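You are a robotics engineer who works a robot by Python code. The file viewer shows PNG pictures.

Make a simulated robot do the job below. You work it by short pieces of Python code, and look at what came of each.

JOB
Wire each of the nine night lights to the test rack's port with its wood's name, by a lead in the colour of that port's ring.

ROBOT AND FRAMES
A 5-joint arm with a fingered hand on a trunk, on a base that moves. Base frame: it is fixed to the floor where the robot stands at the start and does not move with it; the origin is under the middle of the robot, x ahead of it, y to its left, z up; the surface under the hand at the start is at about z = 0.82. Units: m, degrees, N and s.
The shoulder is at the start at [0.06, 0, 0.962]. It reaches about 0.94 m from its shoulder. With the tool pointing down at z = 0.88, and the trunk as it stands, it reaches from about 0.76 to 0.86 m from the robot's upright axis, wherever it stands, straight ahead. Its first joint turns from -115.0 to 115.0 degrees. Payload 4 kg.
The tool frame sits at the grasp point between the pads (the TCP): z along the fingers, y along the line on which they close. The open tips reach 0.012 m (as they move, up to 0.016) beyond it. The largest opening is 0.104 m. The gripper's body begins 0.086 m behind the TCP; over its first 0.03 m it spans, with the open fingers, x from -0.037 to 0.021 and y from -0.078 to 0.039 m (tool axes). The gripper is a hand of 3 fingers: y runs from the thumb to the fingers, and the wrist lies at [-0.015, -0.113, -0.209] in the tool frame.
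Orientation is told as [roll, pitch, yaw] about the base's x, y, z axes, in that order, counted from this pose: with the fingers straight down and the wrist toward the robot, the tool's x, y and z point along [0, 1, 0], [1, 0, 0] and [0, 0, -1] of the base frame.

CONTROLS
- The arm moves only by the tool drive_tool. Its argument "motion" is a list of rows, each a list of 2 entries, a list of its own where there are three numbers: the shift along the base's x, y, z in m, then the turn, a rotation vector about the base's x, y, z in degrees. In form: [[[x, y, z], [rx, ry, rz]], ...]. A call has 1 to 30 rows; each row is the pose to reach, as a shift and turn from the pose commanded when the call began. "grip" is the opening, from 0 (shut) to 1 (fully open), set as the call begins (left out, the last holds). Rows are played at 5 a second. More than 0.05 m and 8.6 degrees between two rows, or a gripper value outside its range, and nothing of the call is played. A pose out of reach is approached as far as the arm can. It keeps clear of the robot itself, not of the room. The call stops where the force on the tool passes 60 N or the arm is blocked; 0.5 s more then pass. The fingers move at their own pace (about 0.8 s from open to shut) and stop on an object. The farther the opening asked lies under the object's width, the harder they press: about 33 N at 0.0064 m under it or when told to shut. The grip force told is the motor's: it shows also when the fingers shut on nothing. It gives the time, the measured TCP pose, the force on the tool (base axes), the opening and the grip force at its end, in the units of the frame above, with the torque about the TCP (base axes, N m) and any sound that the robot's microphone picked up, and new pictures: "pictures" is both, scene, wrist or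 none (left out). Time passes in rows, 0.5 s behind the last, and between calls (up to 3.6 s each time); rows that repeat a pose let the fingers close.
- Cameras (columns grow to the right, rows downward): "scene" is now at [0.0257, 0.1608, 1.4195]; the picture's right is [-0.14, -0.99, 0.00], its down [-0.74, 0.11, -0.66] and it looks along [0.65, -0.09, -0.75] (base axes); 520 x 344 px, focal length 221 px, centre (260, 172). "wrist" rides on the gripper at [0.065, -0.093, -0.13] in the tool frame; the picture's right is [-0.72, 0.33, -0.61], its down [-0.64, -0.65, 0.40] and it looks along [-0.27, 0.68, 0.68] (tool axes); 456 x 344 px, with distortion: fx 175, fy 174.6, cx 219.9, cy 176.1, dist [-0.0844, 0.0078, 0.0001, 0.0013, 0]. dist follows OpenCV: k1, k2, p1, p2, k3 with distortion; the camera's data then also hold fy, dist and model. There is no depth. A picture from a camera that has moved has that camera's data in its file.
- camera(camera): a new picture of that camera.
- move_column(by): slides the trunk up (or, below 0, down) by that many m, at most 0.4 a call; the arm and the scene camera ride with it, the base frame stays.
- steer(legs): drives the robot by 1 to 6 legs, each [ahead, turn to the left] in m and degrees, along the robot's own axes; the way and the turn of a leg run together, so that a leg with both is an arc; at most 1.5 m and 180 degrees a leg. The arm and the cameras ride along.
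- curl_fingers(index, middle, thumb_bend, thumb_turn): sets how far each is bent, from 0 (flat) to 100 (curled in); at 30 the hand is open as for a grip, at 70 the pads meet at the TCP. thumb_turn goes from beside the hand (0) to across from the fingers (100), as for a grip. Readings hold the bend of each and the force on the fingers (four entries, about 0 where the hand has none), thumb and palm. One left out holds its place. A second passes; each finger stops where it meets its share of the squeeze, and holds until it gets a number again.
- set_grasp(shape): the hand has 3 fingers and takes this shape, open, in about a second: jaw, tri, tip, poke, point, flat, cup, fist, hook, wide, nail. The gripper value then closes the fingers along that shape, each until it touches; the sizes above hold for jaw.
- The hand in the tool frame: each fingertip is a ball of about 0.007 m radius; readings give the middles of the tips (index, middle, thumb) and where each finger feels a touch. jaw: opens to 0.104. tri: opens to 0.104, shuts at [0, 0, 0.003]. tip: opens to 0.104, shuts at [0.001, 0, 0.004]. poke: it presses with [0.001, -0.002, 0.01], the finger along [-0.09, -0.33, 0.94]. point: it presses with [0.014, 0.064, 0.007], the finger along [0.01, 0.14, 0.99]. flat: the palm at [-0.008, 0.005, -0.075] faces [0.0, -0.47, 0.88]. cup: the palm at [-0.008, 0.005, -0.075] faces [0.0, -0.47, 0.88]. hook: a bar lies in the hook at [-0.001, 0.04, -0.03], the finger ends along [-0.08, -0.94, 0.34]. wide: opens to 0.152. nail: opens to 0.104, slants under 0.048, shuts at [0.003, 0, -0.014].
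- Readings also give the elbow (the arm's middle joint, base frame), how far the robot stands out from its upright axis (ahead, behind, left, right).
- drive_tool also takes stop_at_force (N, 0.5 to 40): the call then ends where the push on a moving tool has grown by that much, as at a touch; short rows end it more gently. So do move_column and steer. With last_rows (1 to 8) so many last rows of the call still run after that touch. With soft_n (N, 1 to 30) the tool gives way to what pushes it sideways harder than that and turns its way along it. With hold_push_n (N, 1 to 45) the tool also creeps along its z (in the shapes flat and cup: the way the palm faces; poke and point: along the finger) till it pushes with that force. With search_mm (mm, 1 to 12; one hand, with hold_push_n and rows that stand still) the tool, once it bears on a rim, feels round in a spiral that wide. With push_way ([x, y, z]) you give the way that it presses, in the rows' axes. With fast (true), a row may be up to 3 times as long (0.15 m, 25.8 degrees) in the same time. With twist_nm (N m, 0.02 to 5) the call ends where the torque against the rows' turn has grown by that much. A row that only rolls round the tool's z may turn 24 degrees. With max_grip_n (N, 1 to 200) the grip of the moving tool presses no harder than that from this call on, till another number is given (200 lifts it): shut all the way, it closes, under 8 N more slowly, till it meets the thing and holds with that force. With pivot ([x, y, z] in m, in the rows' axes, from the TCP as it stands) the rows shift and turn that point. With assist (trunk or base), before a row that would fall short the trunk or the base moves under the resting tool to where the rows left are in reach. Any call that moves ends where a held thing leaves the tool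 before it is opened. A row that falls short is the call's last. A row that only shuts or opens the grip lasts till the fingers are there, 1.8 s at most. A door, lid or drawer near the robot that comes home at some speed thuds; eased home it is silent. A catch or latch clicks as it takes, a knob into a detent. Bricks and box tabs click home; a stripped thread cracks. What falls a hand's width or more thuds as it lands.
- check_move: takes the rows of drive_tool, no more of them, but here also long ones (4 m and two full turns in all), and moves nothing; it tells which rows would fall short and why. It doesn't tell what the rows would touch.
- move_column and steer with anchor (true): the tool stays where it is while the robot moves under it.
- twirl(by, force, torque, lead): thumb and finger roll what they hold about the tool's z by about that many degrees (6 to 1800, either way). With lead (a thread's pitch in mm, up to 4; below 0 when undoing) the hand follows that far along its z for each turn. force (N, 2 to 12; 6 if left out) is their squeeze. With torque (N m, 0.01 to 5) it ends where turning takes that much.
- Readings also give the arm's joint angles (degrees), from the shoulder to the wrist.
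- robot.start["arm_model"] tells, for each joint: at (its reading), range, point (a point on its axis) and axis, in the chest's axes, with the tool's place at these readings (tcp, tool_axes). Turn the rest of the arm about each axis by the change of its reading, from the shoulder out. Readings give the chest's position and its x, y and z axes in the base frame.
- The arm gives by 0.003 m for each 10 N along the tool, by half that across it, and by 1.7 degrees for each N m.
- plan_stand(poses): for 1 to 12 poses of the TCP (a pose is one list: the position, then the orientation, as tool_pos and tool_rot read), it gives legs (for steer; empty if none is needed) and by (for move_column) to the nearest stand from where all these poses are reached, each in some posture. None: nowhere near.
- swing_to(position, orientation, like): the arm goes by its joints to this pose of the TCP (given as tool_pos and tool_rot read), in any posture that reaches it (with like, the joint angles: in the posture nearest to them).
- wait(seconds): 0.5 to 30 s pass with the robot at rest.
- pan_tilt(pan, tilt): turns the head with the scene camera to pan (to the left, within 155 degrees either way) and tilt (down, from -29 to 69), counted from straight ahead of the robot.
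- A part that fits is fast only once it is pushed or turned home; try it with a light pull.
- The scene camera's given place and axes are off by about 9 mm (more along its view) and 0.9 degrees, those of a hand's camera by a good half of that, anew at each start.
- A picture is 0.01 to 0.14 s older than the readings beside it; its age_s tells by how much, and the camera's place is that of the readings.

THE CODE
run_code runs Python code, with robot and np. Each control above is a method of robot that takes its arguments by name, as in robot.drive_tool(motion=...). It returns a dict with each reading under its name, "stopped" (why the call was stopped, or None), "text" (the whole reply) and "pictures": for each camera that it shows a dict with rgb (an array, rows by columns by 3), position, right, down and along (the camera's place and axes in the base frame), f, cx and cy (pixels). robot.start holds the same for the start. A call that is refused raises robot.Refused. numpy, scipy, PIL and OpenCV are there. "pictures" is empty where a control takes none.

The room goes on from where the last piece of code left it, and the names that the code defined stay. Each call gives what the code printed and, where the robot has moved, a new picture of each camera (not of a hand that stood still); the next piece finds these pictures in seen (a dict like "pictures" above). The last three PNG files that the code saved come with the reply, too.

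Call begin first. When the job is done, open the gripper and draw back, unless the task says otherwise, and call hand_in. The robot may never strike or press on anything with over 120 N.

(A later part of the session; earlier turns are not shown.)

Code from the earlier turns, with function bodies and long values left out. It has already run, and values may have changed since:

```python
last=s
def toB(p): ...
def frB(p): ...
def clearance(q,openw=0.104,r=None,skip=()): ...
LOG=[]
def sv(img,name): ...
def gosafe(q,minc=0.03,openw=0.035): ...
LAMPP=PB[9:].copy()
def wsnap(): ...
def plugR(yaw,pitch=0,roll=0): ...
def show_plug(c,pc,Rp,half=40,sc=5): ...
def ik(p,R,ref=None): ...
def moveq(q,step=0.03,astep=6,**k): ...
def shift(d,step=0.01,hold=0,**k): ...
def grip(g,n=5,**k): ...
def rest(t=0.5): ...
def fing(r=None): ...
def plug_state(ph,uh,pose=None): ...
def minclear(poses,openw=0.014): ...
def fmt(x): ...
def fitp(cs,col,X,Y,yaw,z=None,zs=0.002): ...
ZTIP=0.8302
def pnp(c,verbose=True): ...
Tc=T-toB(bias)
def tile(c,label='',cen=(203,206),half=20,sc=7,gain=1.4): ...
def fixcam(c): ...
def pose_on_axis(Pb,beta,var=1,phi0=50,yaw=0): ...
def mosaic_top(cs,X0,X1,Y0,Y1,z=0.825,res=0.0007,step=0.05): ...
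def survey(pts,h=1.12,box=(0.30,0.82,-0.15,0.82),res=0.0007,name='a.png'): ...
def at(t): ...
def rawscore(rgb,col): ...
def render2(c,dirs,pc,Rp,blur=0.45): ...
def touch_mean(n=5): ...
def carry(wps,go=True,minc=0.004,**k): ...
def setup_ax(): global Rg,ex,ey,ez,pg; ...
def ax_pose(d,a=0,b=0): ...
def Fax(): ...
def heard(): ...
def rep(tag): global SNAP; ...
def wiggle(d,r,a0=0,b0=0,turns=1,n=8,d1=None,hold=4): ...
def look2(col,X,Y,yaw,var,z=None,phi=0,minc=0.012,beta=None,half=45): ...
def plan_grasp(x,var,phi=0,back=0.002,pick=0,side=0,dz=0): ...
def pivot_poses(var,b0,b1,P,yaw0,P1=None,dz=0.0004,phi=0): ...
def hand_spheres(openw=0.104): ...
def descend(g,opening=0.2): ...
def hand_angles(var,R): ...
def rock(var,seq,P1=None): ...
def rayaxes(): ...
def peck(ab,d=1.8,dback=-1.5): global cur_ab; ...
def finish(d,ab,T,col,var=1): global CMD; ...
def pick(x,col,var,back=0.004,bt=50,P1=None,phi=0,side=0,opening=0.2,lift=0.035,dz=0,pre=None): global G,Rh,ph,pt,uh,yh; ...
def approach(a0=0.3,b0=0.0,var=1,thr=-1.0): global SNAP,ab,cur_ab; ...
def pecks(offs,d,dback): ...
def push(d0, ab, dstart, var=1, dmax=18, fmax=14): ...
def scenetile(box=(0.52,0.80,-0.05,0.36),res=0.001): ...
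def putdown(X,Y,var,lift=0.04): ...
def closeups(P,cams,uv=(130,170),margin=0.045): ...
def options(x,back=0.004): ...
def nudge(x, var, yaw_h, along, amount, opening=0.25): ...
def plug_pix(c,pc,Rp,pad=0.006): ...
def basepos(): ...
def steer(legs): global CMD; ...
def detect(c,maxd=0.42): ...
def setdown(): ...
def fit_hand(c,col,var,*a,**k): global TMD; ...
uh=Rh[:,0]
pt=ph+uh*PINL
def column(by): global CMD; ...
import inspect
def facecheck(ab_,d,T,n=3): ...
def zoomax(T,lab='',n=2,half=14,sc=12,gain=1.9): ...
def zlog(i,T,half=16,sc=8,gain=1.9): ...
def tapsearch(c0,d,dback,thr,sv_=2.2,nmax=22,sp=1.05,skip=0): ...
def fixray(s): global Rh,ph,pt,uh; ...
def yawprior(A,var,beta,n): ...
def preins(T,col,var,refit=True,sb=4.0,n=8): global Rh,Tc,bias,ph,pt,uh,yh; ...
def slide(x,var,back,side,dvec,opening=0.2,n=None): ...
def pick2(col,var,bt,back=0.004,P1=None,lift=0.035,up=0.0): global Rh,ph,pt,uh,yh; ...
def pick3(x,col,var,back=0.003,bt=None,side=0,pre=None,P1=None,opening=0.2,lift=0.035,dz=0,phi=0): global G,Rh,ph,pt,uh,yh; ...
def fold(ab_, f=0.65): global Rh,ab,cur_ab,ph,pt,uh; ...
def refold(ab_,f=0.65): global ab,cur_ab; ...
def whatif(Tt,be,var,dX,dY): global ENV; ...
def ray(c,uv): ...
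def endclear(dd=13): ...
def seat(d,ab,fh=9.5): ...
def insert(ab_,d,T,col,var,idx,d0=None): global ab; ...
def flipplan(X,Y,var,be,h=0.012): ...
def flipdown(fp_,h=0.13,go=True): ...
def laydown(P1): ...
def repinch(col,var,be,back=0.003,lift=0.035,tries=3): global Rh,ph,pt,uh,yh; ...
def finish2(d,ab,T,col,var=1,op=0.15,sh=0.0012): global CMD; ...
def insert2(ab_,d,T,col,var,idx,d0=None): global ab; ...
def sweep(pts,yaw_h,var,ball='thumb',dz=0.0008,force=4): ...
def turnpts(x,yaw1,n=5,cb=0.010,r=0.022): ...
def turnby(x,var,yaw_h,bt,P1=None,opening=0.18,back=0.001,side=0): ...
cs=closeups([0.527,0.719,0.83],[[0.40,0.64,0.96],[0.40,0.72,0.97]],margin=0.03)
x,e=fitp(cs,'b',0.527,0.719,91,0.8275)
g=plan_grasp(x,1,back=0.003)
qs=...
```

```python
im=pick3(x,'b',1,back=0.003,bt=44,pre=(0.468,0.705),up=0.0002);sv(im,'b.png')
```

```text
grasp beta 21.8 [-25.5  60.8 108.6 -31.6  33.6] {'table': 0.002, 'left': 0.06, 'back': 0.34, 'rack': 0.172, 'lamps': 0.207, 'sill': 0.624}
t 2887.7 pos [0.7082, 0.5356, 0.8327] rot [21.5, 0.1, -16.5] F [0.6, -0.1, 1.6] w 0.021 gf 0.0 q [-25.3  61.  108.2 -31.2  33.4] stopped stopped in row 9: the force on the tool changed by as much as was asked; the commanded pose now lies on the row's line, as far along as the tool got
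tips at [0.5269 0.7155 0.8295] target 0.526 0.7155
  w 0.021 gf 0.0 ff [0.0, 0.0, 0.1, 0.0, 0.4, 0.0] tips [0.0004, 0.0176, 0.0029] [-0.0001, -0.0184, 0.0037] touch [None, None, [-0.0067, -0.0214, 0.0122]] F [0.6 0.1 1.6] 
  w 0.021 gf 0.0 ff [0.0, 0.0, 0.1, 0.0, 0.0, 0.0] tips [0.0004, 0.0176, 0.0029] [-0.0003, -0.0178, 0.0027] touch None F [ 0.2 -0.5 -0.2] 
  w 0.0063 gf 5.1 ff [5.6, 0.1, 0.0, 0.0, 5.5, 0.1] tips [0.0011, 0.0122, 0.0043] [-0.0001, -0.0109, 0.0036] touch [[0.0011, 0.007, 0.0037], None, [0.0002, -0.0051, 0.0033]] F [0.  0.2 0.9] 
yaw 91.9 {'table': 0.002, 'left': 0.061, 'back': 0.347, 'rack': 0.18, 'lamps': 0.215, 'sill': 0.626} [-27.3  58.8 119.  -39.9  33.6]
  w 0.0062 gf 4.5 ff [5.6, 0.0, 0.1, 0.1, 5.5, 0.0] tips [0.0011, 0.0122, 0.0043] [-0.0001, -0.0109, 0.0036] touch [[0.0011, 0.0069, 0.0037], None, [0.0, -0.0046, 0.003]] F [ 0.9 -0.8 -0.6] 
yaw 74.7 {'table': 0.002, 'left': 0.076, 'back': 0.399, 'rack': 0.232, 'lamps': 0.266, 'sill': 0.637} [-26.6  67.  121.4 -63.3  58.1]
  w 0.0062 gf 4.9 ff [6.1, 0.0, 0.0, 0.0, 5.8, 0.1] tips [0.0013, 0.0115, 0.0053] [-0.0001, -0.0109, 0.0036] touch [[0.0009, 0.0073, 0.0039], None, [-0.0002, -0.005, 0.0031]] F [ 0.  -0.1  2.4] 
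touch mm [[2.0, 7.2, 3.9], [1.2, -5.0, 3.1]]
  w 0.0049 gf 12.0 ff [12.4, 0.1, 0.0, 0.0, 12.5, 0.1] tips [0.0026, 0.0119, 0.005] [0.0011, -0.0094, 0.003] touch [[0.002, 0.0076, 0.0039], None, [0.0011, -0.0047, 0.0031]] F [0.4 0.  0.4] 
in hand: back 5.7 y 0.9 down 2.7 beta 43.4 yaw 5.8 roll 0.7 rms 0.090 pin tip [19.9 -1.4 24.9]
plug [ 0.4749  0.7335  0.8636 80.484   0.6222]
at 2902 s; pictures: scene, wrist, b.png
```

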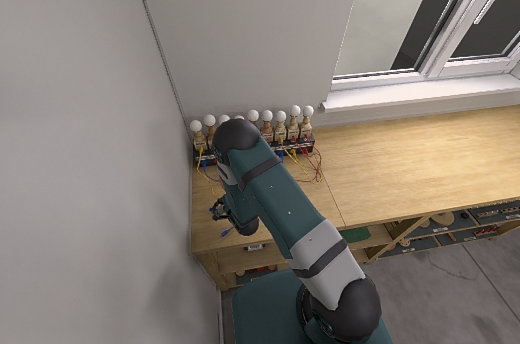

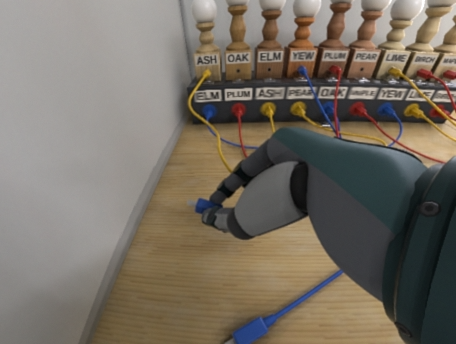

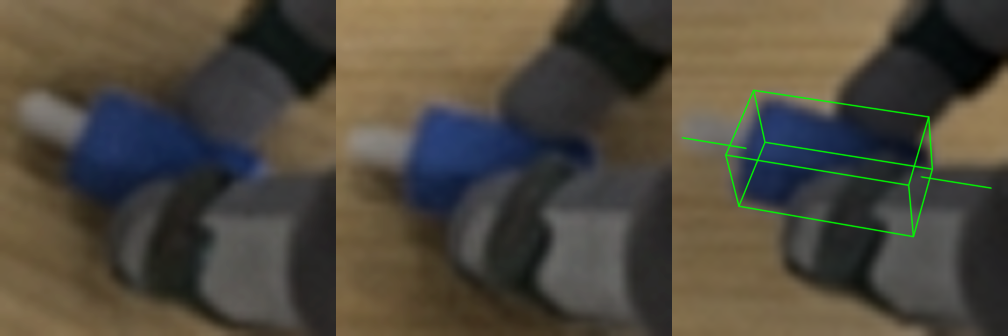

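```python
T=LAMPP[2]
W=[[0.49,0.68,0.94,65,0],[0.57,0.63,0.98,35,0],[0.66,0.614,0.98,10,0],[T[0]-0.06,T[1],0.942,0,0],[T[0]-0.035,T[1],T[2]+0.004,0,0]]
pl=carry(W,stop=2.3,quiet=True,minc=0.002);print(last['stopped']);fing();rest()
if not last['stopped'] and abs(plug_state(pt,uh)[0]-T[0]+0.035)<0.004:
    im=preins(T,'b',1);sv(np.hstack([tile(LOG[-1],cen=(200,205),half=34,sc=8,gain=1.7),im]),'a.png');setup_ax();fold((1.2,2.4));endclear()
```

```text
35 rows; end q [-12.8  57.   87.4   5.7 139.8] {'table': 0.044, 'left': 0.093, 'back': 0.19, 'rack': 0.03, 'lamps': 0.056, 'sill': 0.468}
None
  w 0.0045 gf 12.3 ff [12.2, 0.0, 0.0, 0.0, 12.1, 0.0] tips [0.0014, 0.011, 0.0042] [-0.0009, -0.0098, 0.0032] touch [[0.0006, 0.0068, 0.0046], None, [-0.0001, -0.0047, 0.0027]] F [ 0.1 -0.8 -0.7] 
touch mm [[0.9, 6.8, 4.1], [0.4, -5.2, 3.1]]
pnp [10, 11] shift mm [-0.4942  0.1032 -1.3604] deg [-0.0099  0.0101 -0.0061] res px 0.05
yaw prior 5.5
in hand: back 4.0 y 0.8 down 2.9 beta 45.4 yaw 5.4 roll -0.3 rms 0.044 pin tip [17.8 -1.4 24.6]
tip-target mm [-37.1   0.4   2. ] axis [ 0.999  0.024 -0.026]
axis turned 3.7 deg
camera [0.73  0.555 1.088] gap to lamp front 24.0 index [0.7608 0.6071 0.9179] [0.7485 0.5889 0.9183] {'table': 85.4, 'left': 177.3, 'back': 139.9, 'rack': 5.5, 'lamps': 5.5, 'sill': 446.6}
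at 2922 s; pictures: scene, wrist, a.png
```

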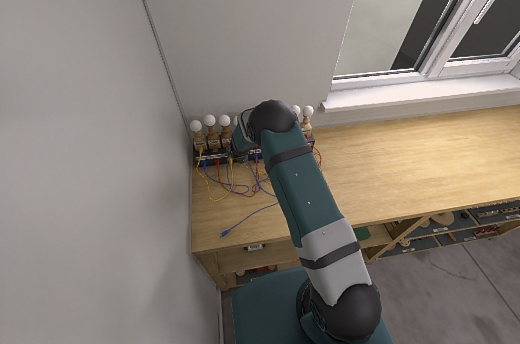

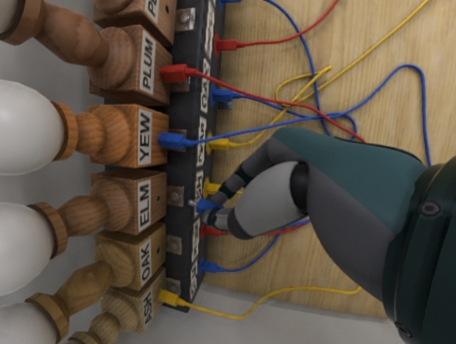

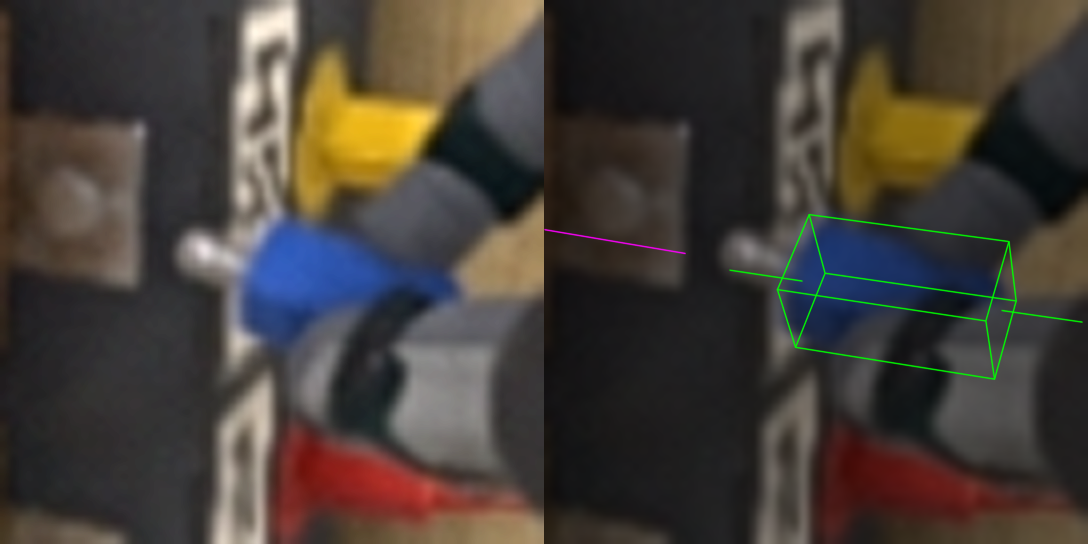

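```python
setup_ax();fold((-0.2,1.8),f=0.9)
if endclear()>5:
    pl=carry([[Tc[0]-0.02,Tc[1],Tc[2]+0.001,0,0]],quiet=True,minc=0.001,stop=3)
    d,im=approach(0.0,0.0,1);sv(im,'a.png');print(d);fing()
    F=pecks([(1.6,0),(-1.6,0),(0,1.6),(0,-1.6)],d+0.3,d-3)
```

```text
axis turned 3.5 deg
camera [0.737 0.56  1.09 ] gap to lamp front 16.2 index [0.7609 0.6069 0.9181] [0.7496 0.5882 0.9196] {'table': 87.6, 'left': 176.7, 'back': 139.9, 'rack': 6.2, 'lamps': 5.5, 'sill': 443.5}
2 rows; end q [-12.3  59.8  79.2  15.  135.5] {'table': 0.088, 'left': 0.176, 'back': 0.173, 'rack': 0.014, 'lamps': 0.038, 'sill': 0.457}
d-3.0 F [-0.   0.3 -0.1] at [-3.8  0.9 -0.2] gf 12.0 idx [ 1.7 10.7  3.5] th [  0.7 -10.7   2.7]  
d-1.5 F [ 0.2  0.4 -0. ] at [-1.3  0.5 -1.3] gf 11.9 idx [2.4 9.7 3.8] th [ -1.6 -11.3   3.3]  
d0.0 F [-0.  -0.  -0.1] at [-0.8  0.4 -1. ] gf 12.1 idx [1.5 9.7 4. ] th [ -1.6 -11.3   3.3]  
d1.0 F [-0.3  0.1  0. ] at [ 0.6  1.  -0.8] gf 12.4 idx [ 0.5 10.7  3.3] th [  0.8 -11.1   2.4]  
d2.0 F [-0.6  0.4  0.5] at [ 2.4  0.9 -0.1] gf 12.3 idx [ 0.5 10.7  3.3] th [  0.8 -11.1   2.4]  
d3.0 F [-0.9 -0.1  0.8] at [ 2.6  0.1 -0.9] gf 11.6 idx [ 0.5 10.7  3.3] th [ -0.2 -10.4   3.1]  
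d4.0 F [-2.1 -0.3  0.8] at [ 2.8  0.7 -0.5] gf 11.5 idx [ 0.5 10.7  3.3] th [ -0.2 -10.4   3.1]  
4
  w 0.0049 gf 11.5 ff [12.6, 0.0, 0.1, 0.0, 12.4, 0.0] tips [0.0005, 0.0107, 0.0033] [-0.0002, -0.0104, 0.0031] touch [[-0.0002, 0.0062, 0.0046], None, [0.0002, -0.0049, 0.0035]] F [-2.5  0.9 -1.5] 
peck (1.6, 0) F [-1.8  0.4  0.4] at [ 2.7  1.6 -0.5] gf 11.8 idx [ 0.5 10.7  3.3] th [ -1.2 -10.    3.5]  
peck (-1.6, 0) F [-2.3  0.1  0.1] at [ 2.9 -1.3 -0.9] gf 11.5 idx [2.4 9.6 3.9] th [ 0.3 -7.1  2.4]  
peck (0, 1.6) F [-1.7  0.6  0.2] at [3.8 0.1 0.4] gf 12.0 idx [2.4 9.6 3.9] th [ 0.4 -8.6  1.7]  
peck (0, -1.6) F [-2.2  0.5 -0. ] at [ 3.   0.8 -3. ] gf 12.1 idx [2.4 9.6 3.9] th [-0.5 -7.8  2.2]
at 2944 s; pictures: scene, wrist, a.png
```

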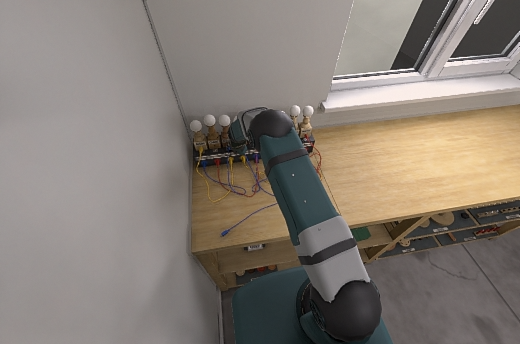

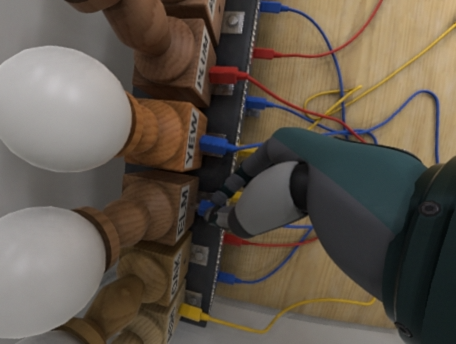

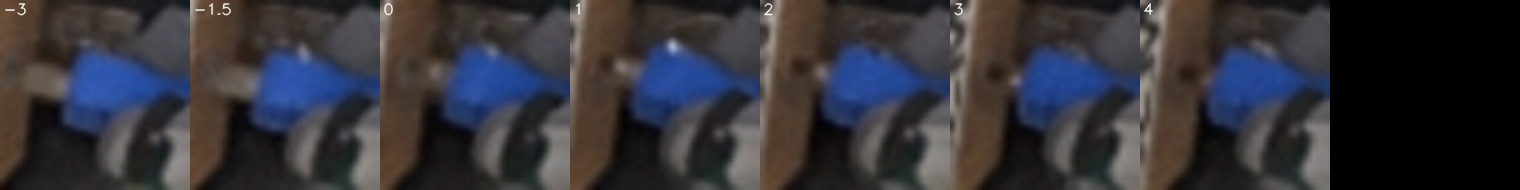

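```python
dd=insert2((0.8,0.9),4.0,T,'b',1,11,d0=1.5)
```

```text
p F [-0.3  0.3  0.3] at [3.6 1.2 0.2] gf 12.3 idx [2.4 9.6 3.9] th [-0.5 -7.8  2.2]  
d5.0 F [-0.8  0.5  0.3] at [ 4.9  1.2 -0.2] gf 13.0 idx [2.4 9.6 3.9] th [-0.5 -7.8  2.2]  
d6.0 F [-2.1  1.4  0.3] at [5.  1.3 0. ] gf 12.9 idx [2.4 9.6 3.9] th [-0.5 -7.8  2.2]  
d7.0 F [-3.4  1.8  0.1] at [ 5.8  0.5 -0.2] gf 17.7 idx [2.4 9.6 3.9] th [-0.5 -7.8  2.2]  
d8.0 F [-3.5  1.3  0.6] at [ 6.1  1.1 -0.7] gf 18.0 idx [1.3 8.8 3.9] th [-0.5 -7.8  2.2]  
d9.0 F [-3.9  1.5 -0.2] at [ 6.9  1.8 -0. ] gf 23.9 idx [1.3 8.8 3.9] th [-0.4 -8.4  2.4]  
d10.0 F [-4.   2.2  0. ] at [7.3 2.2 0.2] gf 24.1 idx [1.4 9.4 4.5] th [ 0.5 -6.4  2.1]  
d11.0 F [-5.6  0.6 -0.7] at [ 8.9  1.7 -0.2] gf 30.7 idx [1.2 8.6 4.6] th [ 0.5 -6.4  2.1]  
d12.0 F [-5.7  1.6 -0.3] at [10.2  2.1 -1. ] gf 30.8 idx [1.2 8.6 4.6] th [ 0.5 -6.4  2.1]  
d13.0 F [-6.1  1.  -2.4] at [10.1  1.5  0.4] gf 30.8 idx [1.2 8.6 4.6] th [ 0.5 -6.4  2.1]  
d14.0 F [-6.2  1.3 -1.9] at [11.1  2.1 -0.8] gf 30.8 idx [1.2 8.6 4.6] th [ 0.5 -6.4  2.1]  
d15.0 F [-6.7  1.2 -2. ] at [12.   1.5 -0.3] gf 30.9 idx [0.9 8.7 3.7] th [ 0.5 -6.4  2.1]  
d16.0 F [-8.2  1.2 -2. ] at [13.2  2.2  0.6] gf 31.5 idx [0.9 8.7 3.7] th [ 0.5 -6.4  2.1] heard: snap 
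16.0 True
seat 16.7 F [-8.4  1.4 -1.8] at [13.2  2.2  0.6] gf 30.5 idx [0.9 8.7 3.7] th [ 0.5 -6.4  2.1]  
seat 17.4 F [-9.   1.7 -2.3] at [13.6  2.   0.3] gf 30.7 idx [0.9 8.7 3.7] th [ 0.5 -6.4  2.1]  
seat 18.1 F [-10.6   2.   -2.5] at [13.8  2.5 -0.1] gf 30.8 idx [0.9 8.7 3.7] th [ 0.5 -6.4  2.1]  
pull 10.9 F [ 3.9  1.1 -1. ] at [12.1  2.4  0.3] gf 31.1 idx [0.9 8.7 3.7] th [ 0.4 -7.6  1.6]  
neutral F [-0.   2.9 -1.4] at [11.9  2.3  0.1] gf 12.3 idx [2.  9.9 3.4] th [ 1.1 -8.3  2.3]  
  w 0.0132 gf 0.2 ff [0.2, 0.0, 0.1, 0.1, 0.0, 0.0] tips [0.0018, 0.0138, 0.0036] [0.0005, -0.0141, 0.0032] touch None F [ 0.2 -0.1 -0.4] 
  w 0.0152 gf 0.1 ff [0.1, 0.0, 0.1, 0.0, 0.0, 0.1] tips [-0.0001, 0.0148, 0.0042] [-0.0001, -0.0157, 0.0028] touch None F [-0.8  0.3  0.4] 
seated: gap 1.6 mm  dY 0.9 dZ 1.3 yaw -2.8 pitch 4.9 roll 55.4 rms 0.098
at 3010 s; pictures: scene, wrist, a.png, b.png
```

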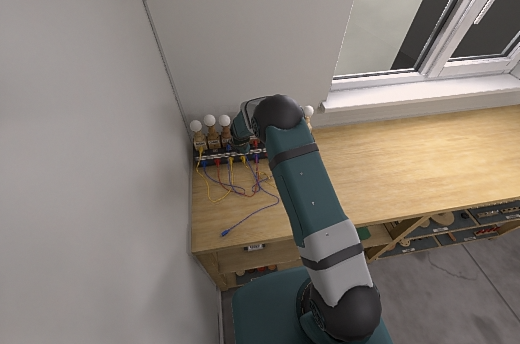

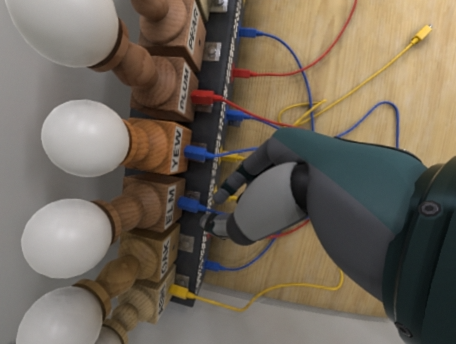

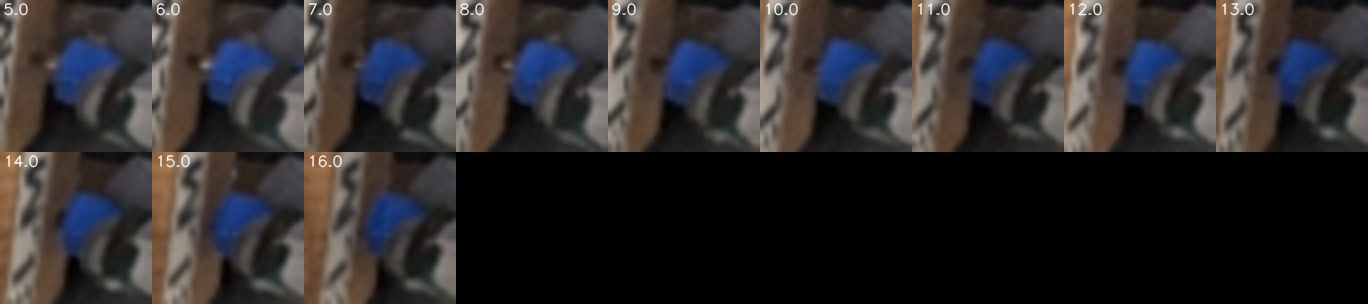

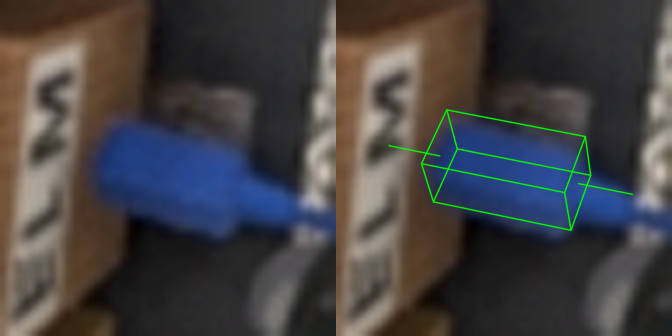

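```python
shift([-0.05,0,0.05],step=0.02,quiet=True)
x,cs=look2('b',0.376,0.672,117,1,half=60);options(x)
pp,yw=pivot_poses(1,0,46,frB([x[0],x[1],ZTIP]),117,P1=frB([0.41,0.665,ZTIP]));print([round(ik(*o)[2]) for o in pp],minclear(pp))
```

```text
0.3763 0.6728 0.8257 yaw 117.2 pitch 2.1 roll -4.0 rms 0.087
-8 [(1, 4, np.True_), (-1, -7, np.True_)]
0 [(1, 4, np.True_), (-1, -8, np.True_)]
8 [(1, 3, np.True_), (-1, -10, np.True_)]
[132, 132, 132, 132, 133, 133, 133, 133, 133, 133, 133, 132, 132, 131] {'table': 0.002, 'left': 0.101, 'back': 0.467, 'rack': 0.3, 'lamps': 0.334, 'sill': 0.65}
at 3017 s; pictures: scene, wrist, a.png
```

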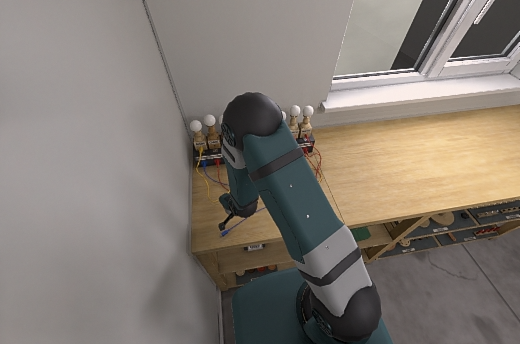

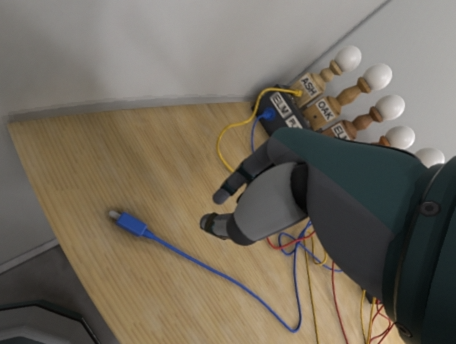

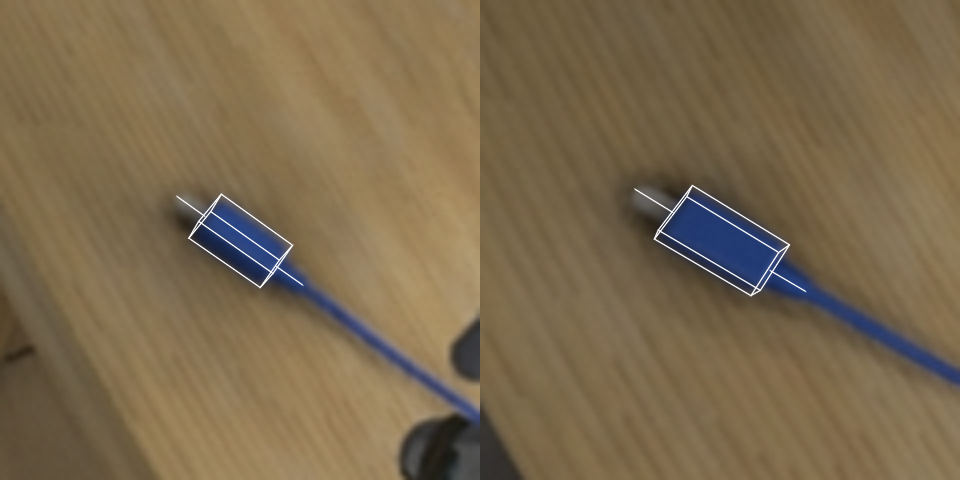

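```python
im=pick3(x,'b',1,back=0.003,bt=45,P1=(0.405,0.672),up=0.0002);sv(im,'b.png')
T=LAMPP[1];t=np.array(last['fingertips'])
if last['grip_force']>10 and abs(t[0,0]-t[2,0])<0.004:
    W=[[0.47,0.69,0.94,68,0],[0.57,0.68,0.99,38,0],[0.66,0.678,0.98,10,0],[T[0]-0.06,T[1],0.942,0,0],[T[0]-0.035,T[1],T[2]+0.004,0,0]]
    pl=carry(W,stop=2.3,quiet=True,minc=0.002);print(last['stopped']);fing();rest()
    if abs(plug_state(pt,uh)[0]-T[0]+0.035)<0.004:
        im=preins(T,'b',1);sv(np.hstack([tile(LOG[-1],cen=(200,205),half=34,sc=8,gain=1.7),im]),'a.png');endclear()
```

```text
grasp beta 3.3 [-30.8  54.2 132.3 -43.6   5.5] {'table': 0.002, 'left': 0.103, 'back': 0.487, 'rack': 0.32, 'lamps': 0.353, 'sill': 0.704}
tips at [0.3783 0.6699 0.8284] target 0.3776 0.6701
  w 0.0204 gf 0.1 ff [1.4, 0.0, 0.0, 0.0, 0.1, 0.0] tips [0.0003, 0.0167, 0.0041] [0.0001, -0.0179, 0.0026] touch [[0.0035, 0.0191, 0.0123], None, None] F [-0.1 -0.9  0.7] 
  w 0.0205 gf 0.1 ff [1.4, 0.0, 0.0, 0.1, 0.1, 0.0] tips [0.0003, 0.0167, 0.0041] [-0.0001, -0.0179, 0.0032] touch [[0.0035, 0.0183, 0.0117], None, None] F [-0.2 -1.1  0.3] 
  w 0.0039 gf 5.1 ff [6.4, 0.1, 0.0, 0.1, 6.0, 0.0] tips [0.0011, 0.0094, 0.0044] [-0.0005, -0.012, 0.0025] touch [[0.0006, 0.0061, 0.0052], None, [0.0001, -0.0071, 0.0028]] F [-0.4 -0.   1.9] 
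yaw 73.9 {'table': 0.001, 'left': 0.105, 'back': 0.47, 'rack': 0.303, 'lamps': 0.338, 'sill': 0.657} [-26.3  69.6 131.4 -76.6  59. ]
  w 0.0032 gf 4.8 ff [4.5, 0.1, 0.1, 0.0, 5.3, 0.0] tips [0.0003, 0.0087, 0.0041] [0.0005, -0.0099, 0.0026] touch [[0.0005, 0.0058, 0.004], None, [0.0003, -0.0071, 0.0045]] F [ 0.6 -0.7  2.6] 
touch mm [[1.4, 6.2, 3.9], [1.1, -6.0, 3.1]]
  w 0.0033 gf 12.1 ff [11.9, 0.0, 0.1, 0.0, 12.0, 0.0] tips [0.0006, 0.0085, 0.004] [-0.0001, -0.0089, 0.0033] touch [[0.0012, 0.0062, 0.0037], None, [0.0008, -0.0062, 0.0027]] F [-0.4  0.3  0.3] 
in hand: back 3.0 y 0.1 down 2.1 beta 39.1 yaw 4.8 roll 0.0 rms 0.068 pin tip [19.8 -1.8 21.3]
plug [ 0.4111  0.6981  0.8659 78.7715  5.8803]
36 rows; end q [-17.6  59.8  80.4  11.4 140.7] {'table': 0.043, 'left': 0.114, 'back': 0.188, 'rack': 0.027, 'lamps': 0.053, 'sill': 0.518}
None
  w 0.002 gf 12.2 ff [11.3, 0.0, 0.0, 0.0, 11.3, 0.0] tips [0.0017, 0.008, 0.0036] [0.0014, -0.009, 0.0028] touch [[0.0005, 0.0059, 0.004], None, [0.0019, -0.0058, 0.0026]] F [-0.6  0.2  0.2] 
touch mm [[1.1, 6.1, 4.2], [0.6, -5.9, 2.8]]
pnp [10] shift mm [-0.2125 -0.907  -0.4738] deg [-0.0008  0.0039 -0.0068] res px 0.01
yaw prior 6.0
in hand: back 2.4 y 0.1 down 2.2 beta 40.2 yaw 6.0 roll -0.2 rms 0.026 pin tip [18.9 -2.3 21.4]
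tip-target mm [-35.3  -0.6   2.6] axis [1.    0.025 0.008]
camera [0.733 0.615 1.086] gap to lamp front 20.3 index [0.7618 0.6716 0.9175] [0.7502 0.653  0.9176] {'table': 84.6, 'left': 113.2, 'back': 139.3, 'rack': 4.8, 'lamps': 4.9, 'sill': 503.0}
at 3054 s; pictures: scene, wrist, b.png, a.png
```

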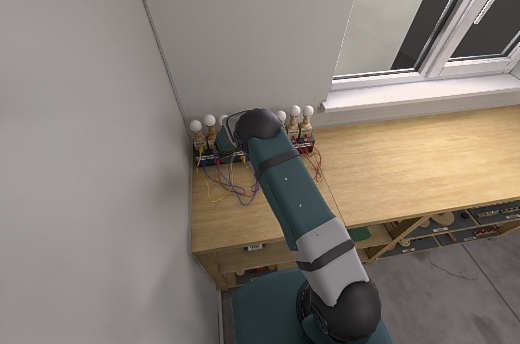

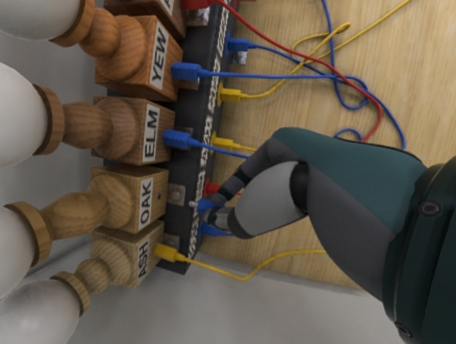

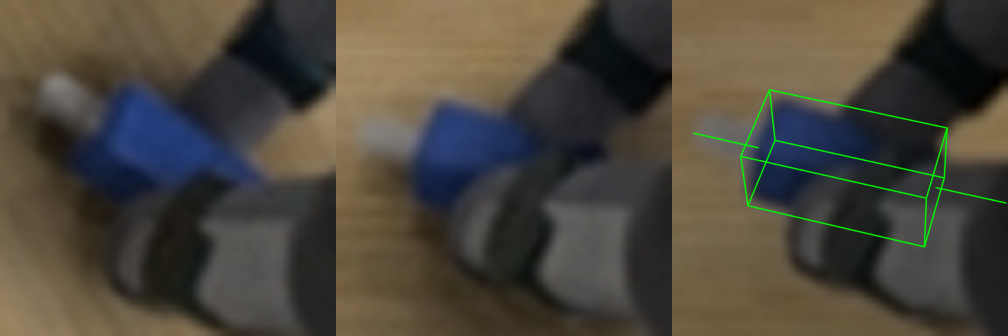

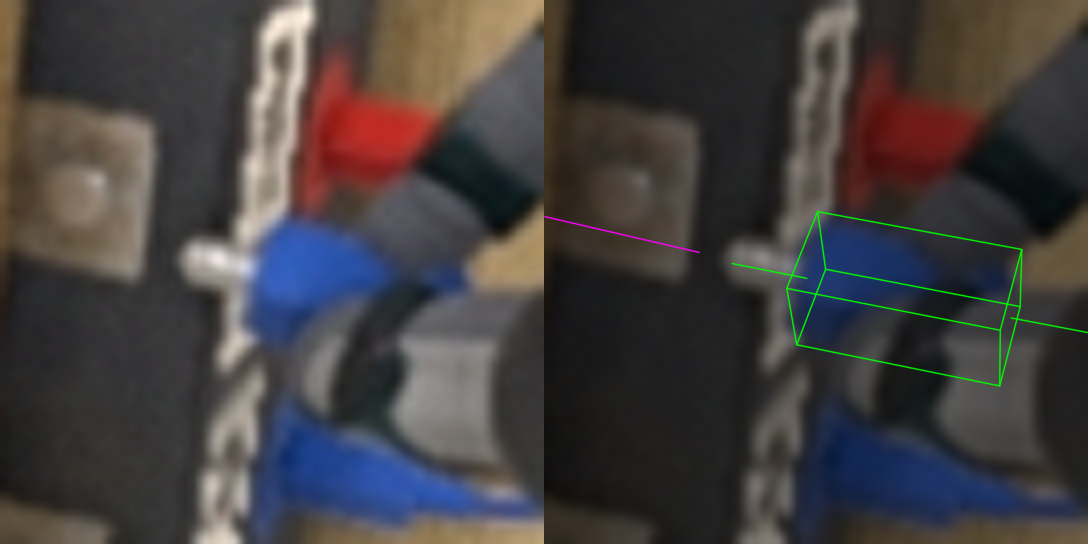

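```python
setup_ax();fold((1.5,2.4),f=0.55)
if endclear()>5:
    pl=carry([[Tc[0]-0.02,Tc[1],Tc[2]+0.001,0,0]],quiet=True,minc=0.001,stop=3)
    d,im=approach(0.0,0.0,1);sv(im,'a.png');print(d);fing()
    F=pecks([(1.6,0),(-1.6,0),(0,1.6),(0,-1.6)],d+0.3,d-3)
```

```text
axis turned 3.3 deg
camera [0.743 0.619 1.088] gap to lamp front 10.4 index [0.7615 0.6719 0.9165] [0.7503 0.653  0.9178] {'table': 86.4, 'left': 112.4, 'back': 138.9, 'rack': 4.7, 'lamps': 4.5, 'sill': 502.2}
2 rows; end q [-17.4  62.8  72.5  19.8 140.7] {'table': 0.087, 'left': 0.112, 'back': 0.172, 'rack': 0.013, 'lamps': 0.037, 'sill': 0.514}
d-3.0 F [-0.1  0.1 -0.1] at [-2.6  1.2  0.7] gf 11.6 idx [1.7 8.  3.6] th [-0.8 -9.3  3.1]  
d-1.5 F [ 0.2  0.1 -0. ] at [-1.2  0.8  0.4] gf 11.7 idx [1.7 8.  3.6] th [-0.8 -9.3  3.1]  
d0.0 F [-0.   0.   0.1] at [1.1 0.4 0.3] gf 12.1 idx [1.7 8.  3.6] th [-0.8 -9.3  3.1]  
d1.0 F [-0.1  0.1  0.3] at [1.4 0.7 0.5] gf 11.9 idx [1.7 8.  3.6] th [-0.8 -9.3  3.1]  
d2.0 F [-0.1  0.  -0.1] at [1.3 0.6 0.5] gf 11.9 idx [1.7 8.  3.6] th [-0.8 -9.3  3.1]  
d3.0 F [-1.7  0.2  0.1] at [ 3.6  0.7 -0.2] gf 12.4 idx [1.7 8.  3.6] th [-0.8 -9.3  3.1]  
3
  w 0.0023 gf 12.4 ff [11.7, 0.0, 0.0, 0.0, 11.3, 0.0] tips [0.0017, 0.008, 0.0036] [-0.0008, -0.0093, 0.0031] touch [[0.0007, 0.0057, 0.0038], None, [-0.0004, -0.0062, 0.0031]] F [-0.7  0.2 -0.3] 
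peck (1.6, 0) F [-2.1 -0.3  0.2] at [3.  2.2 0.2] gf 12.1 idx [1.7 8.  3.6] th [ -0.4 -10.1   2.4]  
peck (-1.6, 0) F [-2.5  0.4  0.4] at [ 2.8 -0.2  0.4] gf 11.7 idx [1.7 8.  3.6] th [  0.9 -10.    3.4]  
peck (0, 1.6) F [-2.3  0.  -0.2] at [2.7 1.4 1.5] gf 12.3 idx [1.7 8.  3.6] th [ -1.  -10.1   3.3]  
peck (0, -1.6) F [-2.   0.3  1.2] at [ 2.7  1.3 -2.2] gf 12.5 idx [1.7 8.  3.6] th [ -1.  -10.1   3.3]
at 3074 s; pictures: scene, wrist, a.png
```

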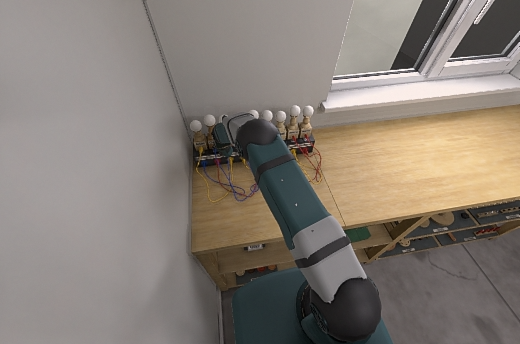

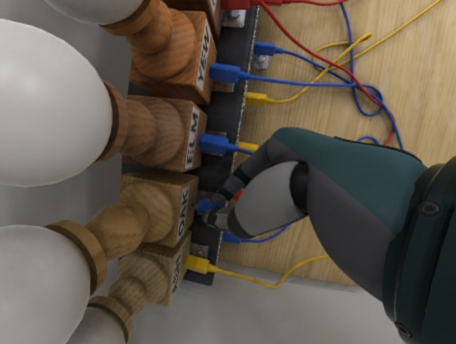

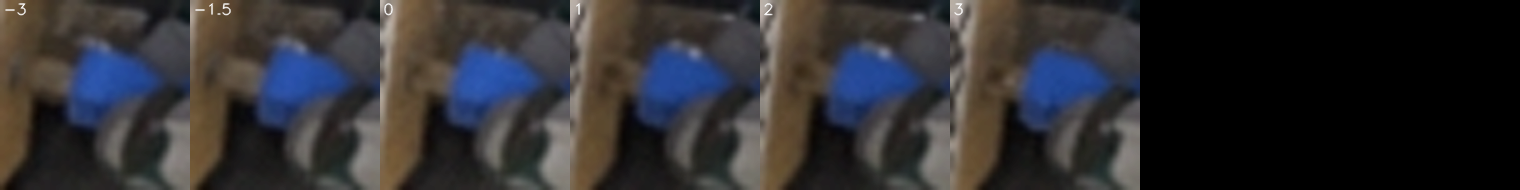

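```python
dd=insert2((0.3,0.8),3.2,T,'b',1,10,d0=1.3)
```

```text
p F [-2.4  0.4  0.4] at [2.7 1.3 1.7] gf 12.1 idx [2.1 9.1 5.5] th [ 1.5 -8.6  2.6]  
d4.2 F [-2.5 -1.6  0.4] at [4.  1.2 0.2] gf 13.4 idx [0.7 7.7 3.5] th [ 2.2 -9.4  2.6]  
d5.2 F [-3.6 -0.3 -0. ] at [4.  0.6 1.1] gf 12.8 idx [0.7 7.7 3.5] th [-1.  -9.9  3.1]  
d6.2 F [-3.8  0.3 -0.1] at [5.3 0.7 0.5] gf 17.8 idx [0.7 7.7 3.5] th [ 1.5 -9.3  2.5]  
d7.2 F [-5.5 -0.4 -0.2] at [5.4 0.9 0.3] gf 18.4 idx [0.7 7.7 3.5] th [-0.4 -8.7  3.1]  
d8.2 F [-4.4  0.6 -0.3] at [7.2 0.2 0.2] gf 24.0 idx [0.7 7.7 3.5] th [ 0.8 -7.3  2.8]  
d9.2 F [-6.  -0.3 -0.7] at [ 8.2  0.4 -0.1] gf 23.3 idx [1.4 8.9 4.6] th [ 0.8 -7.3  2.8]  
d10.2 F [-6.3 -1.7 -0.9] at [9.2 0.7 0.1] gf 30.9 idx [0.9 8.3 4.3] th [ 1.  -7.8  2.1]  
d11.2 F [-6.4 -0.5 -0.9] at [10.4  1.1  0.4] gf 30.9 idx [1.  7.8 4.9] th [ 0.7 -7.9  2.3]  
d12.2 F [-6.2 -0.4 -0.6] at [10.5  2.   0.1] gf 30.9 idx [1.  7.8 4.9] th [ 0.7 -7.9  2.3] heard: snap 
12.2 True
seat 12.9 F [-7.8 -0.  -0.7] at [10.9  1.7  0.1] gf 30.9 idx [1.  7.8 4.9] th [ 0.7 -7.9  2.3]  
seat 13.6 F [-8.  -0.4 -0.4] at [11.3  1.3 -0. ] gf 30.8 idx [1.  7.8 4.9] th [ 0.7 -7.9  2.3]  
seat 14.3 F [-8.3 -0.4 -1.1] at [11.9  1.1  0.1] gf 30.6 idx [1.  7.8 4.9] th [ 0.7 -7.9  2.3]  
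seat 15.0 F [-8.2 -0.3 -0.9] at [11.9  1.2  0. ] gf 30.9 idx [1.  7.8 4.9] th [ 0.7 -7.9  2.3]  
pull 8.8 F [ 2.   0.4 -1.1] at [10.6  1.4  0. ] gf 31.1 idx [1.  7.8 4.9] th [ 1.6 -8.6  2.9]  
neutral F [-1.3  1.8 -1.3] at [8.4 4.6 1.1] gf 12.4 idx [12.8  4.9  3.7] th [  0.8 -10.6   2.8]  
  w 0.0148 gf 0.1 ff [3.6, 0.1, 0.1, 0.0, 0.0, 0.1] tips [0.0001, 0.0149, 0.0041] [0.0011, -0.0157, 0.003] touch [[-0.0035, 0.0203, 0.0074], None, None] F [ 0.1 -0.7  2. ] 
  w 0.0148 gf 0.1 ff [0.1, 0.1, 0.0, 0.0, 0.0, 0.0] tips [0.0001, 0.0149, 0.0041] [0.0011, -0.0157, 0.003] touch None F [-0.1  1.2 -0.7] 
few features []
few features []
seated: gap 1.6 mm  dY 0.8 dZ 1.5 yaw -2.4 pitch 5.4 roll 52.5 rms 0.103
at 3126 s; pictures: scene, wrist, a.png, b.png
```

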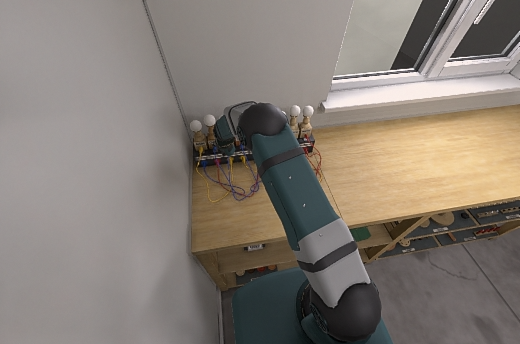

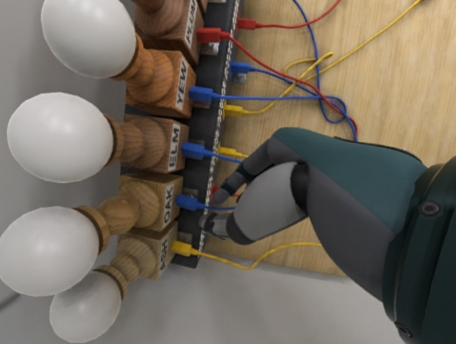

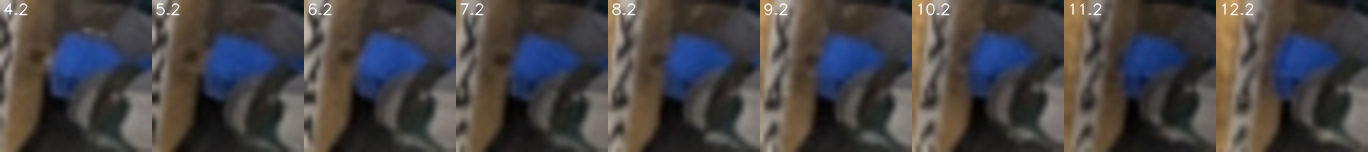

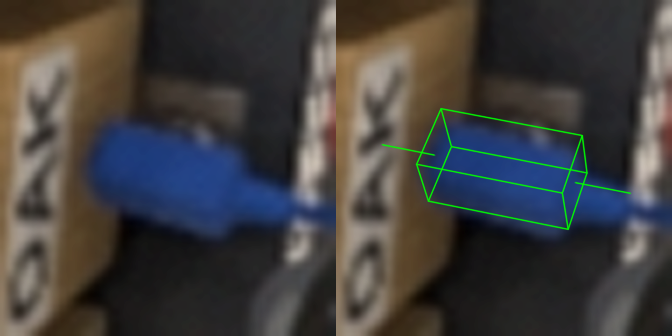

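```python
F2SRC=inspect.getsource(finish2).replace("quiet=True,max_grip_n=12);rep('neutral')","quiet=True);rep('neutral')");exec(F2SRC)
shift([-0.05,0,0.05],step=0.02,quiet=True)
x,cs=look2('y',0.459,0.307,-128,-1,half=60);options(x)
```

```text
0.4570 0.3080 0.8267 yaw -127.6 pitch -0.1 roll 10.9 rms 0.073
-8 [(1, 24, np.True_), (-1, -11, np.True_)]
0 [(1, 20, np.True_), (-1, -13, np.True_)]
8 [(1, 16, np.True_), (-1, -15, np.True_)]
at 3132 s; pictures: scene, wrist, a.png
```

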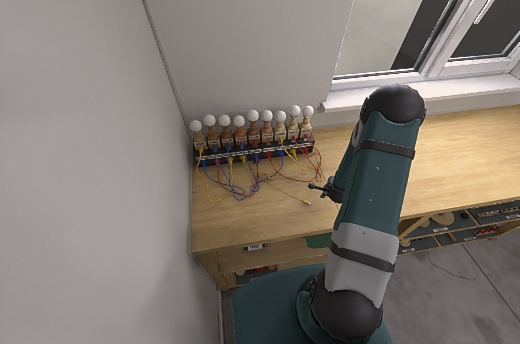

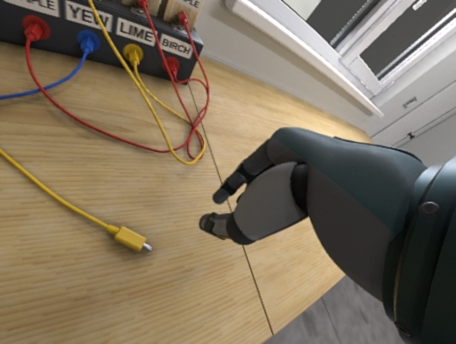

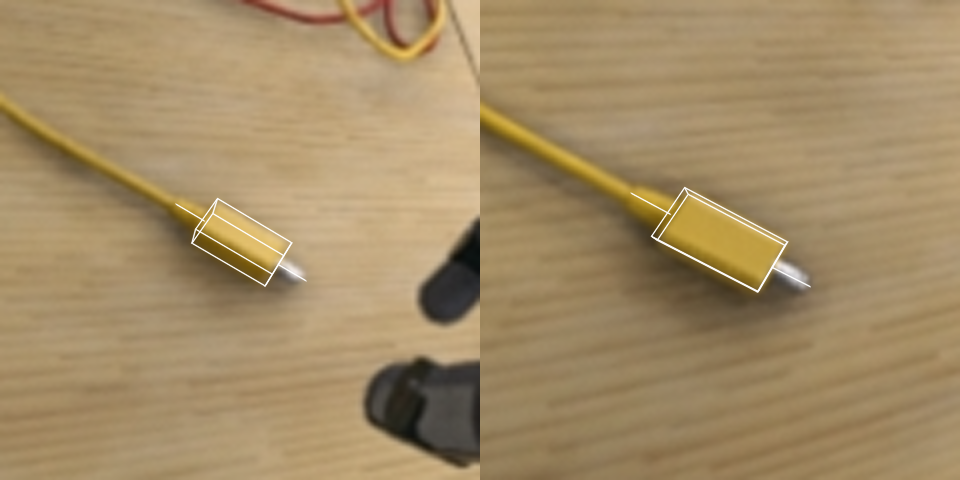

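```python
im=turnby(x,-1,np.degrees(x[3]),50,P1=(0.50,0.305),opening=0.2,back=0.002)
x,cs=look2('y',0.502,0.303,-70,-1,half=60,beta=28);options(x)
```

```text
grasp beta -13.3 [ 21.5  55.9 128.8 -43.7  21.4] {'table': 0.002, 'left': 0.33, 'back': 0.416, 'rack': 0.249, 'lamps': 0.283, 'sill': 0.427}
tips at [0.4597 0.3088 0.8286] target 0.4582 0.3096
  w 0.0184 gf 0.2 ff [0.4, 0.0, 0.0, 0.0, 1.8, 0.0] tips [0.0009, 0.0179, 0.0033] [-0.0001, -0.0177, 0.0035] touch [[-0.0044, 0.0186, 0.012], None, [-0.0047, -0.0204, 0.0116]] F [-0.5  0.   2.3] 
  w 0.004 gf 3.0 ff [4.6, 0.0, 0.0, 0.0, 6.2, 0.0] tips [0.0006, 0.0104, 0.0051] [-0.0001, -0.013, 0.0045] touch [[0.0014, 0.0043, 0.0046], None, [-0.0003, -0.009, 0.006]] F [-0.1 -0.4  1.3] 
yaw -57.4 {'table': -0.0, 'left': 0.319, 'back': 0.385, 'rack': 0.218, 'lamps': 0.253, 'sill': 0.414} [ 13.7  66.5 125.3 -70.9 -63.2]
  w 0.0043 gf 3.2 ff [2.2, 0.0, 0.1, 0.0, 2.3, 0.1] tips [0.0014, 0.0075, 0.0039] [-0.0005, -0.0095, 0.0026] touch [[0.0006, 0.0058, 0.0044], None, [-0.0001, -0.0059, 0.0027]] F [-0.3  0.  -0.4] 
0.4981 0.3036 0.8294 yaw -90.3 pitch 2.7 roll 13.3 rms 0.113
-8 [(1, -15, np.True_), (-1, 10, np.True_)]
0 [(1, -12, np.True_), (-1, 13, np.True_)]
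8 [(1, -10, np.True_), (-1, 15, np.True_)]
at 3149 s; pictures: scene, wrist, a.png
```

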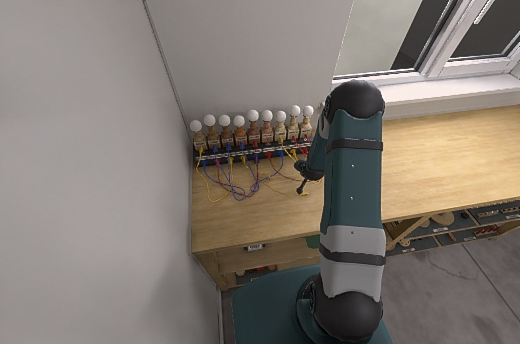

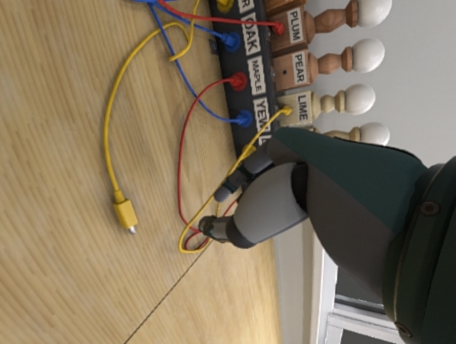

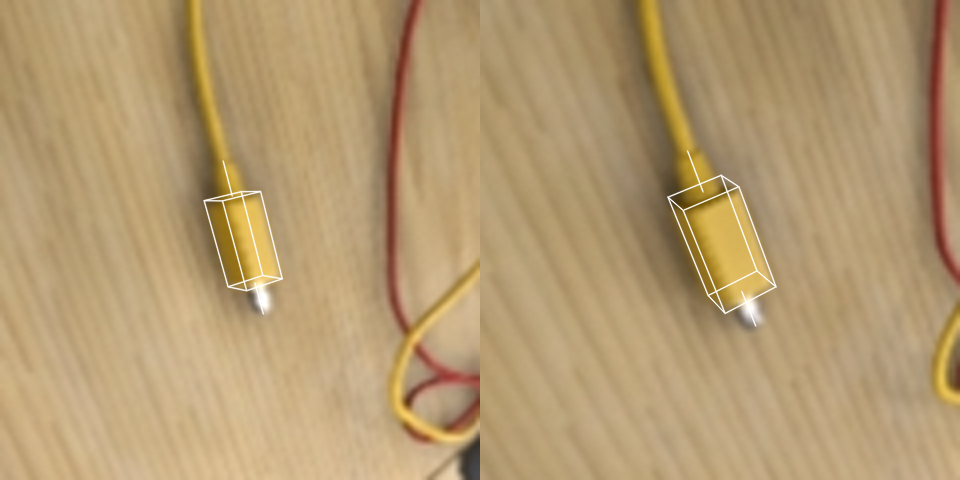

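```python
im=pick3(x,'y',-1,back=0.0025,bt=45,up=0.0002);sv(im,'b.png')
T=LAMPP[5];t=np.array(last['fingertips'])
if last['grip_force']>10 and abs(t[0,0]-t[2,0])<0.004:
    W=[[0.55,0.33,0.95,-48,-3],[0.64,0.41,0.99,-14,0],[T[0]-0.06,T[1],0.945,0,0],[T[0]-0.03,T[1],T[2]+0.004,0,0]]
    pl=carry(W,stop=2.3,quiet=True,minc=0.002);print(last['stopped']);fing();rest()
    if abs(plug_state(pt,uh)[0]-T[0]+0.03)<0.004:
        im=preins(T,'y',-1);sv(np.hstack([tile(LOG[-1],cen=(200,205),half=34,sc=8,gain=1.4),im]),'a.png');endclear()
```

```text
grasp beta 12.4 [ 17.   55.4 121.  -35.2 -20.1] {'table': 0.001, 'left': 0.323, 'back': 0.367, 'rack': 0.2, 'lamps': 0.235, 'sill': 0.393}
tips at [0.4996 0.3054 0.8297] target 0.4981 0.3061
  w 0.0221 gf 0.0 ff [2.0, 0.1, 0.0, 0.0, 0.2, 0.0] tips [-0.0002, 0.0179, 0.0034] [0.0007, -0.0182, 0.0032] touch [[0.0034, 0.0188, 0.0113], None, None] F [0.1 0.2 1. ] 
  w 0.0221 gf 0.1 ff [1.9, 0.0, 0.0, 0.0, 0.4, 0.0] tips [-0.0002, 0.0179, 0.0034] [0.0007, -0.0182, 0.0032] touch [[0.0033, 0.0192, 0.0122], None, None] F [ 0.5 -0.6  2.3] 
  w 0.0073 gf 4.8 ff [7.5, 0.1, 0.0, 0.1, 4.6, 0.0] tips [0.0014, 0.0102, 0.0036] [-0.0001, -0.0133, 0.0022] touch [[0.0013, 0.0076, 0.0071], None, [0.0, -0.0075, 0.003]] F [1.2 0.4 3.3] 
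yaw -59.9 {'table': 0.001, 'left': 0.319, 'back': 0.37, 'rack': 0.203, 'lamps': 0.237, 'sill': 0.395} [ 13.9  63.7 125.9 -65.2 -59. ]
  w 0.0054 gf 3.4 ff [2.3, 0.1, 0.1, 0.0, 2.2, 0.0] tips [0.0012, 0.0111, 0.0049] [0.0001, -0.011, 0.003] touch [[0.0012, 0.0058, 0.0043], None, [-0.0003, -0.0064, 0.0025]] F [ 1.  -0.1 -0.7] 
touch mm [[0.9, 5.7, 4.1], [-0.2, -6.7, 3.0]]
  w 0.0047 gf 5.0 ff [5.1, 0.0, 0.0, 0.0, 5.0, 0.1] tips [0.0004, 0.0088, 0.0055] [-0.0001, -0.0106, 0.0024] touch [[0.0003, 0.0055, 0.0038], None, [-0.0006, -0.0073, 0.0025]] F [ 0.7 -0.3 -0.3] 
in hand: back 5.7 y -0.6 down 2.4 beta 41.9 yaw -0.5 roll -0.7 rms 0.127 pin tip [-18.8  -0.8  24.3]
plug [  0.512    0.2816   0.864  -60.4128   3.0921]
at 3167 s; pictures: scene, wrist, b.png
```

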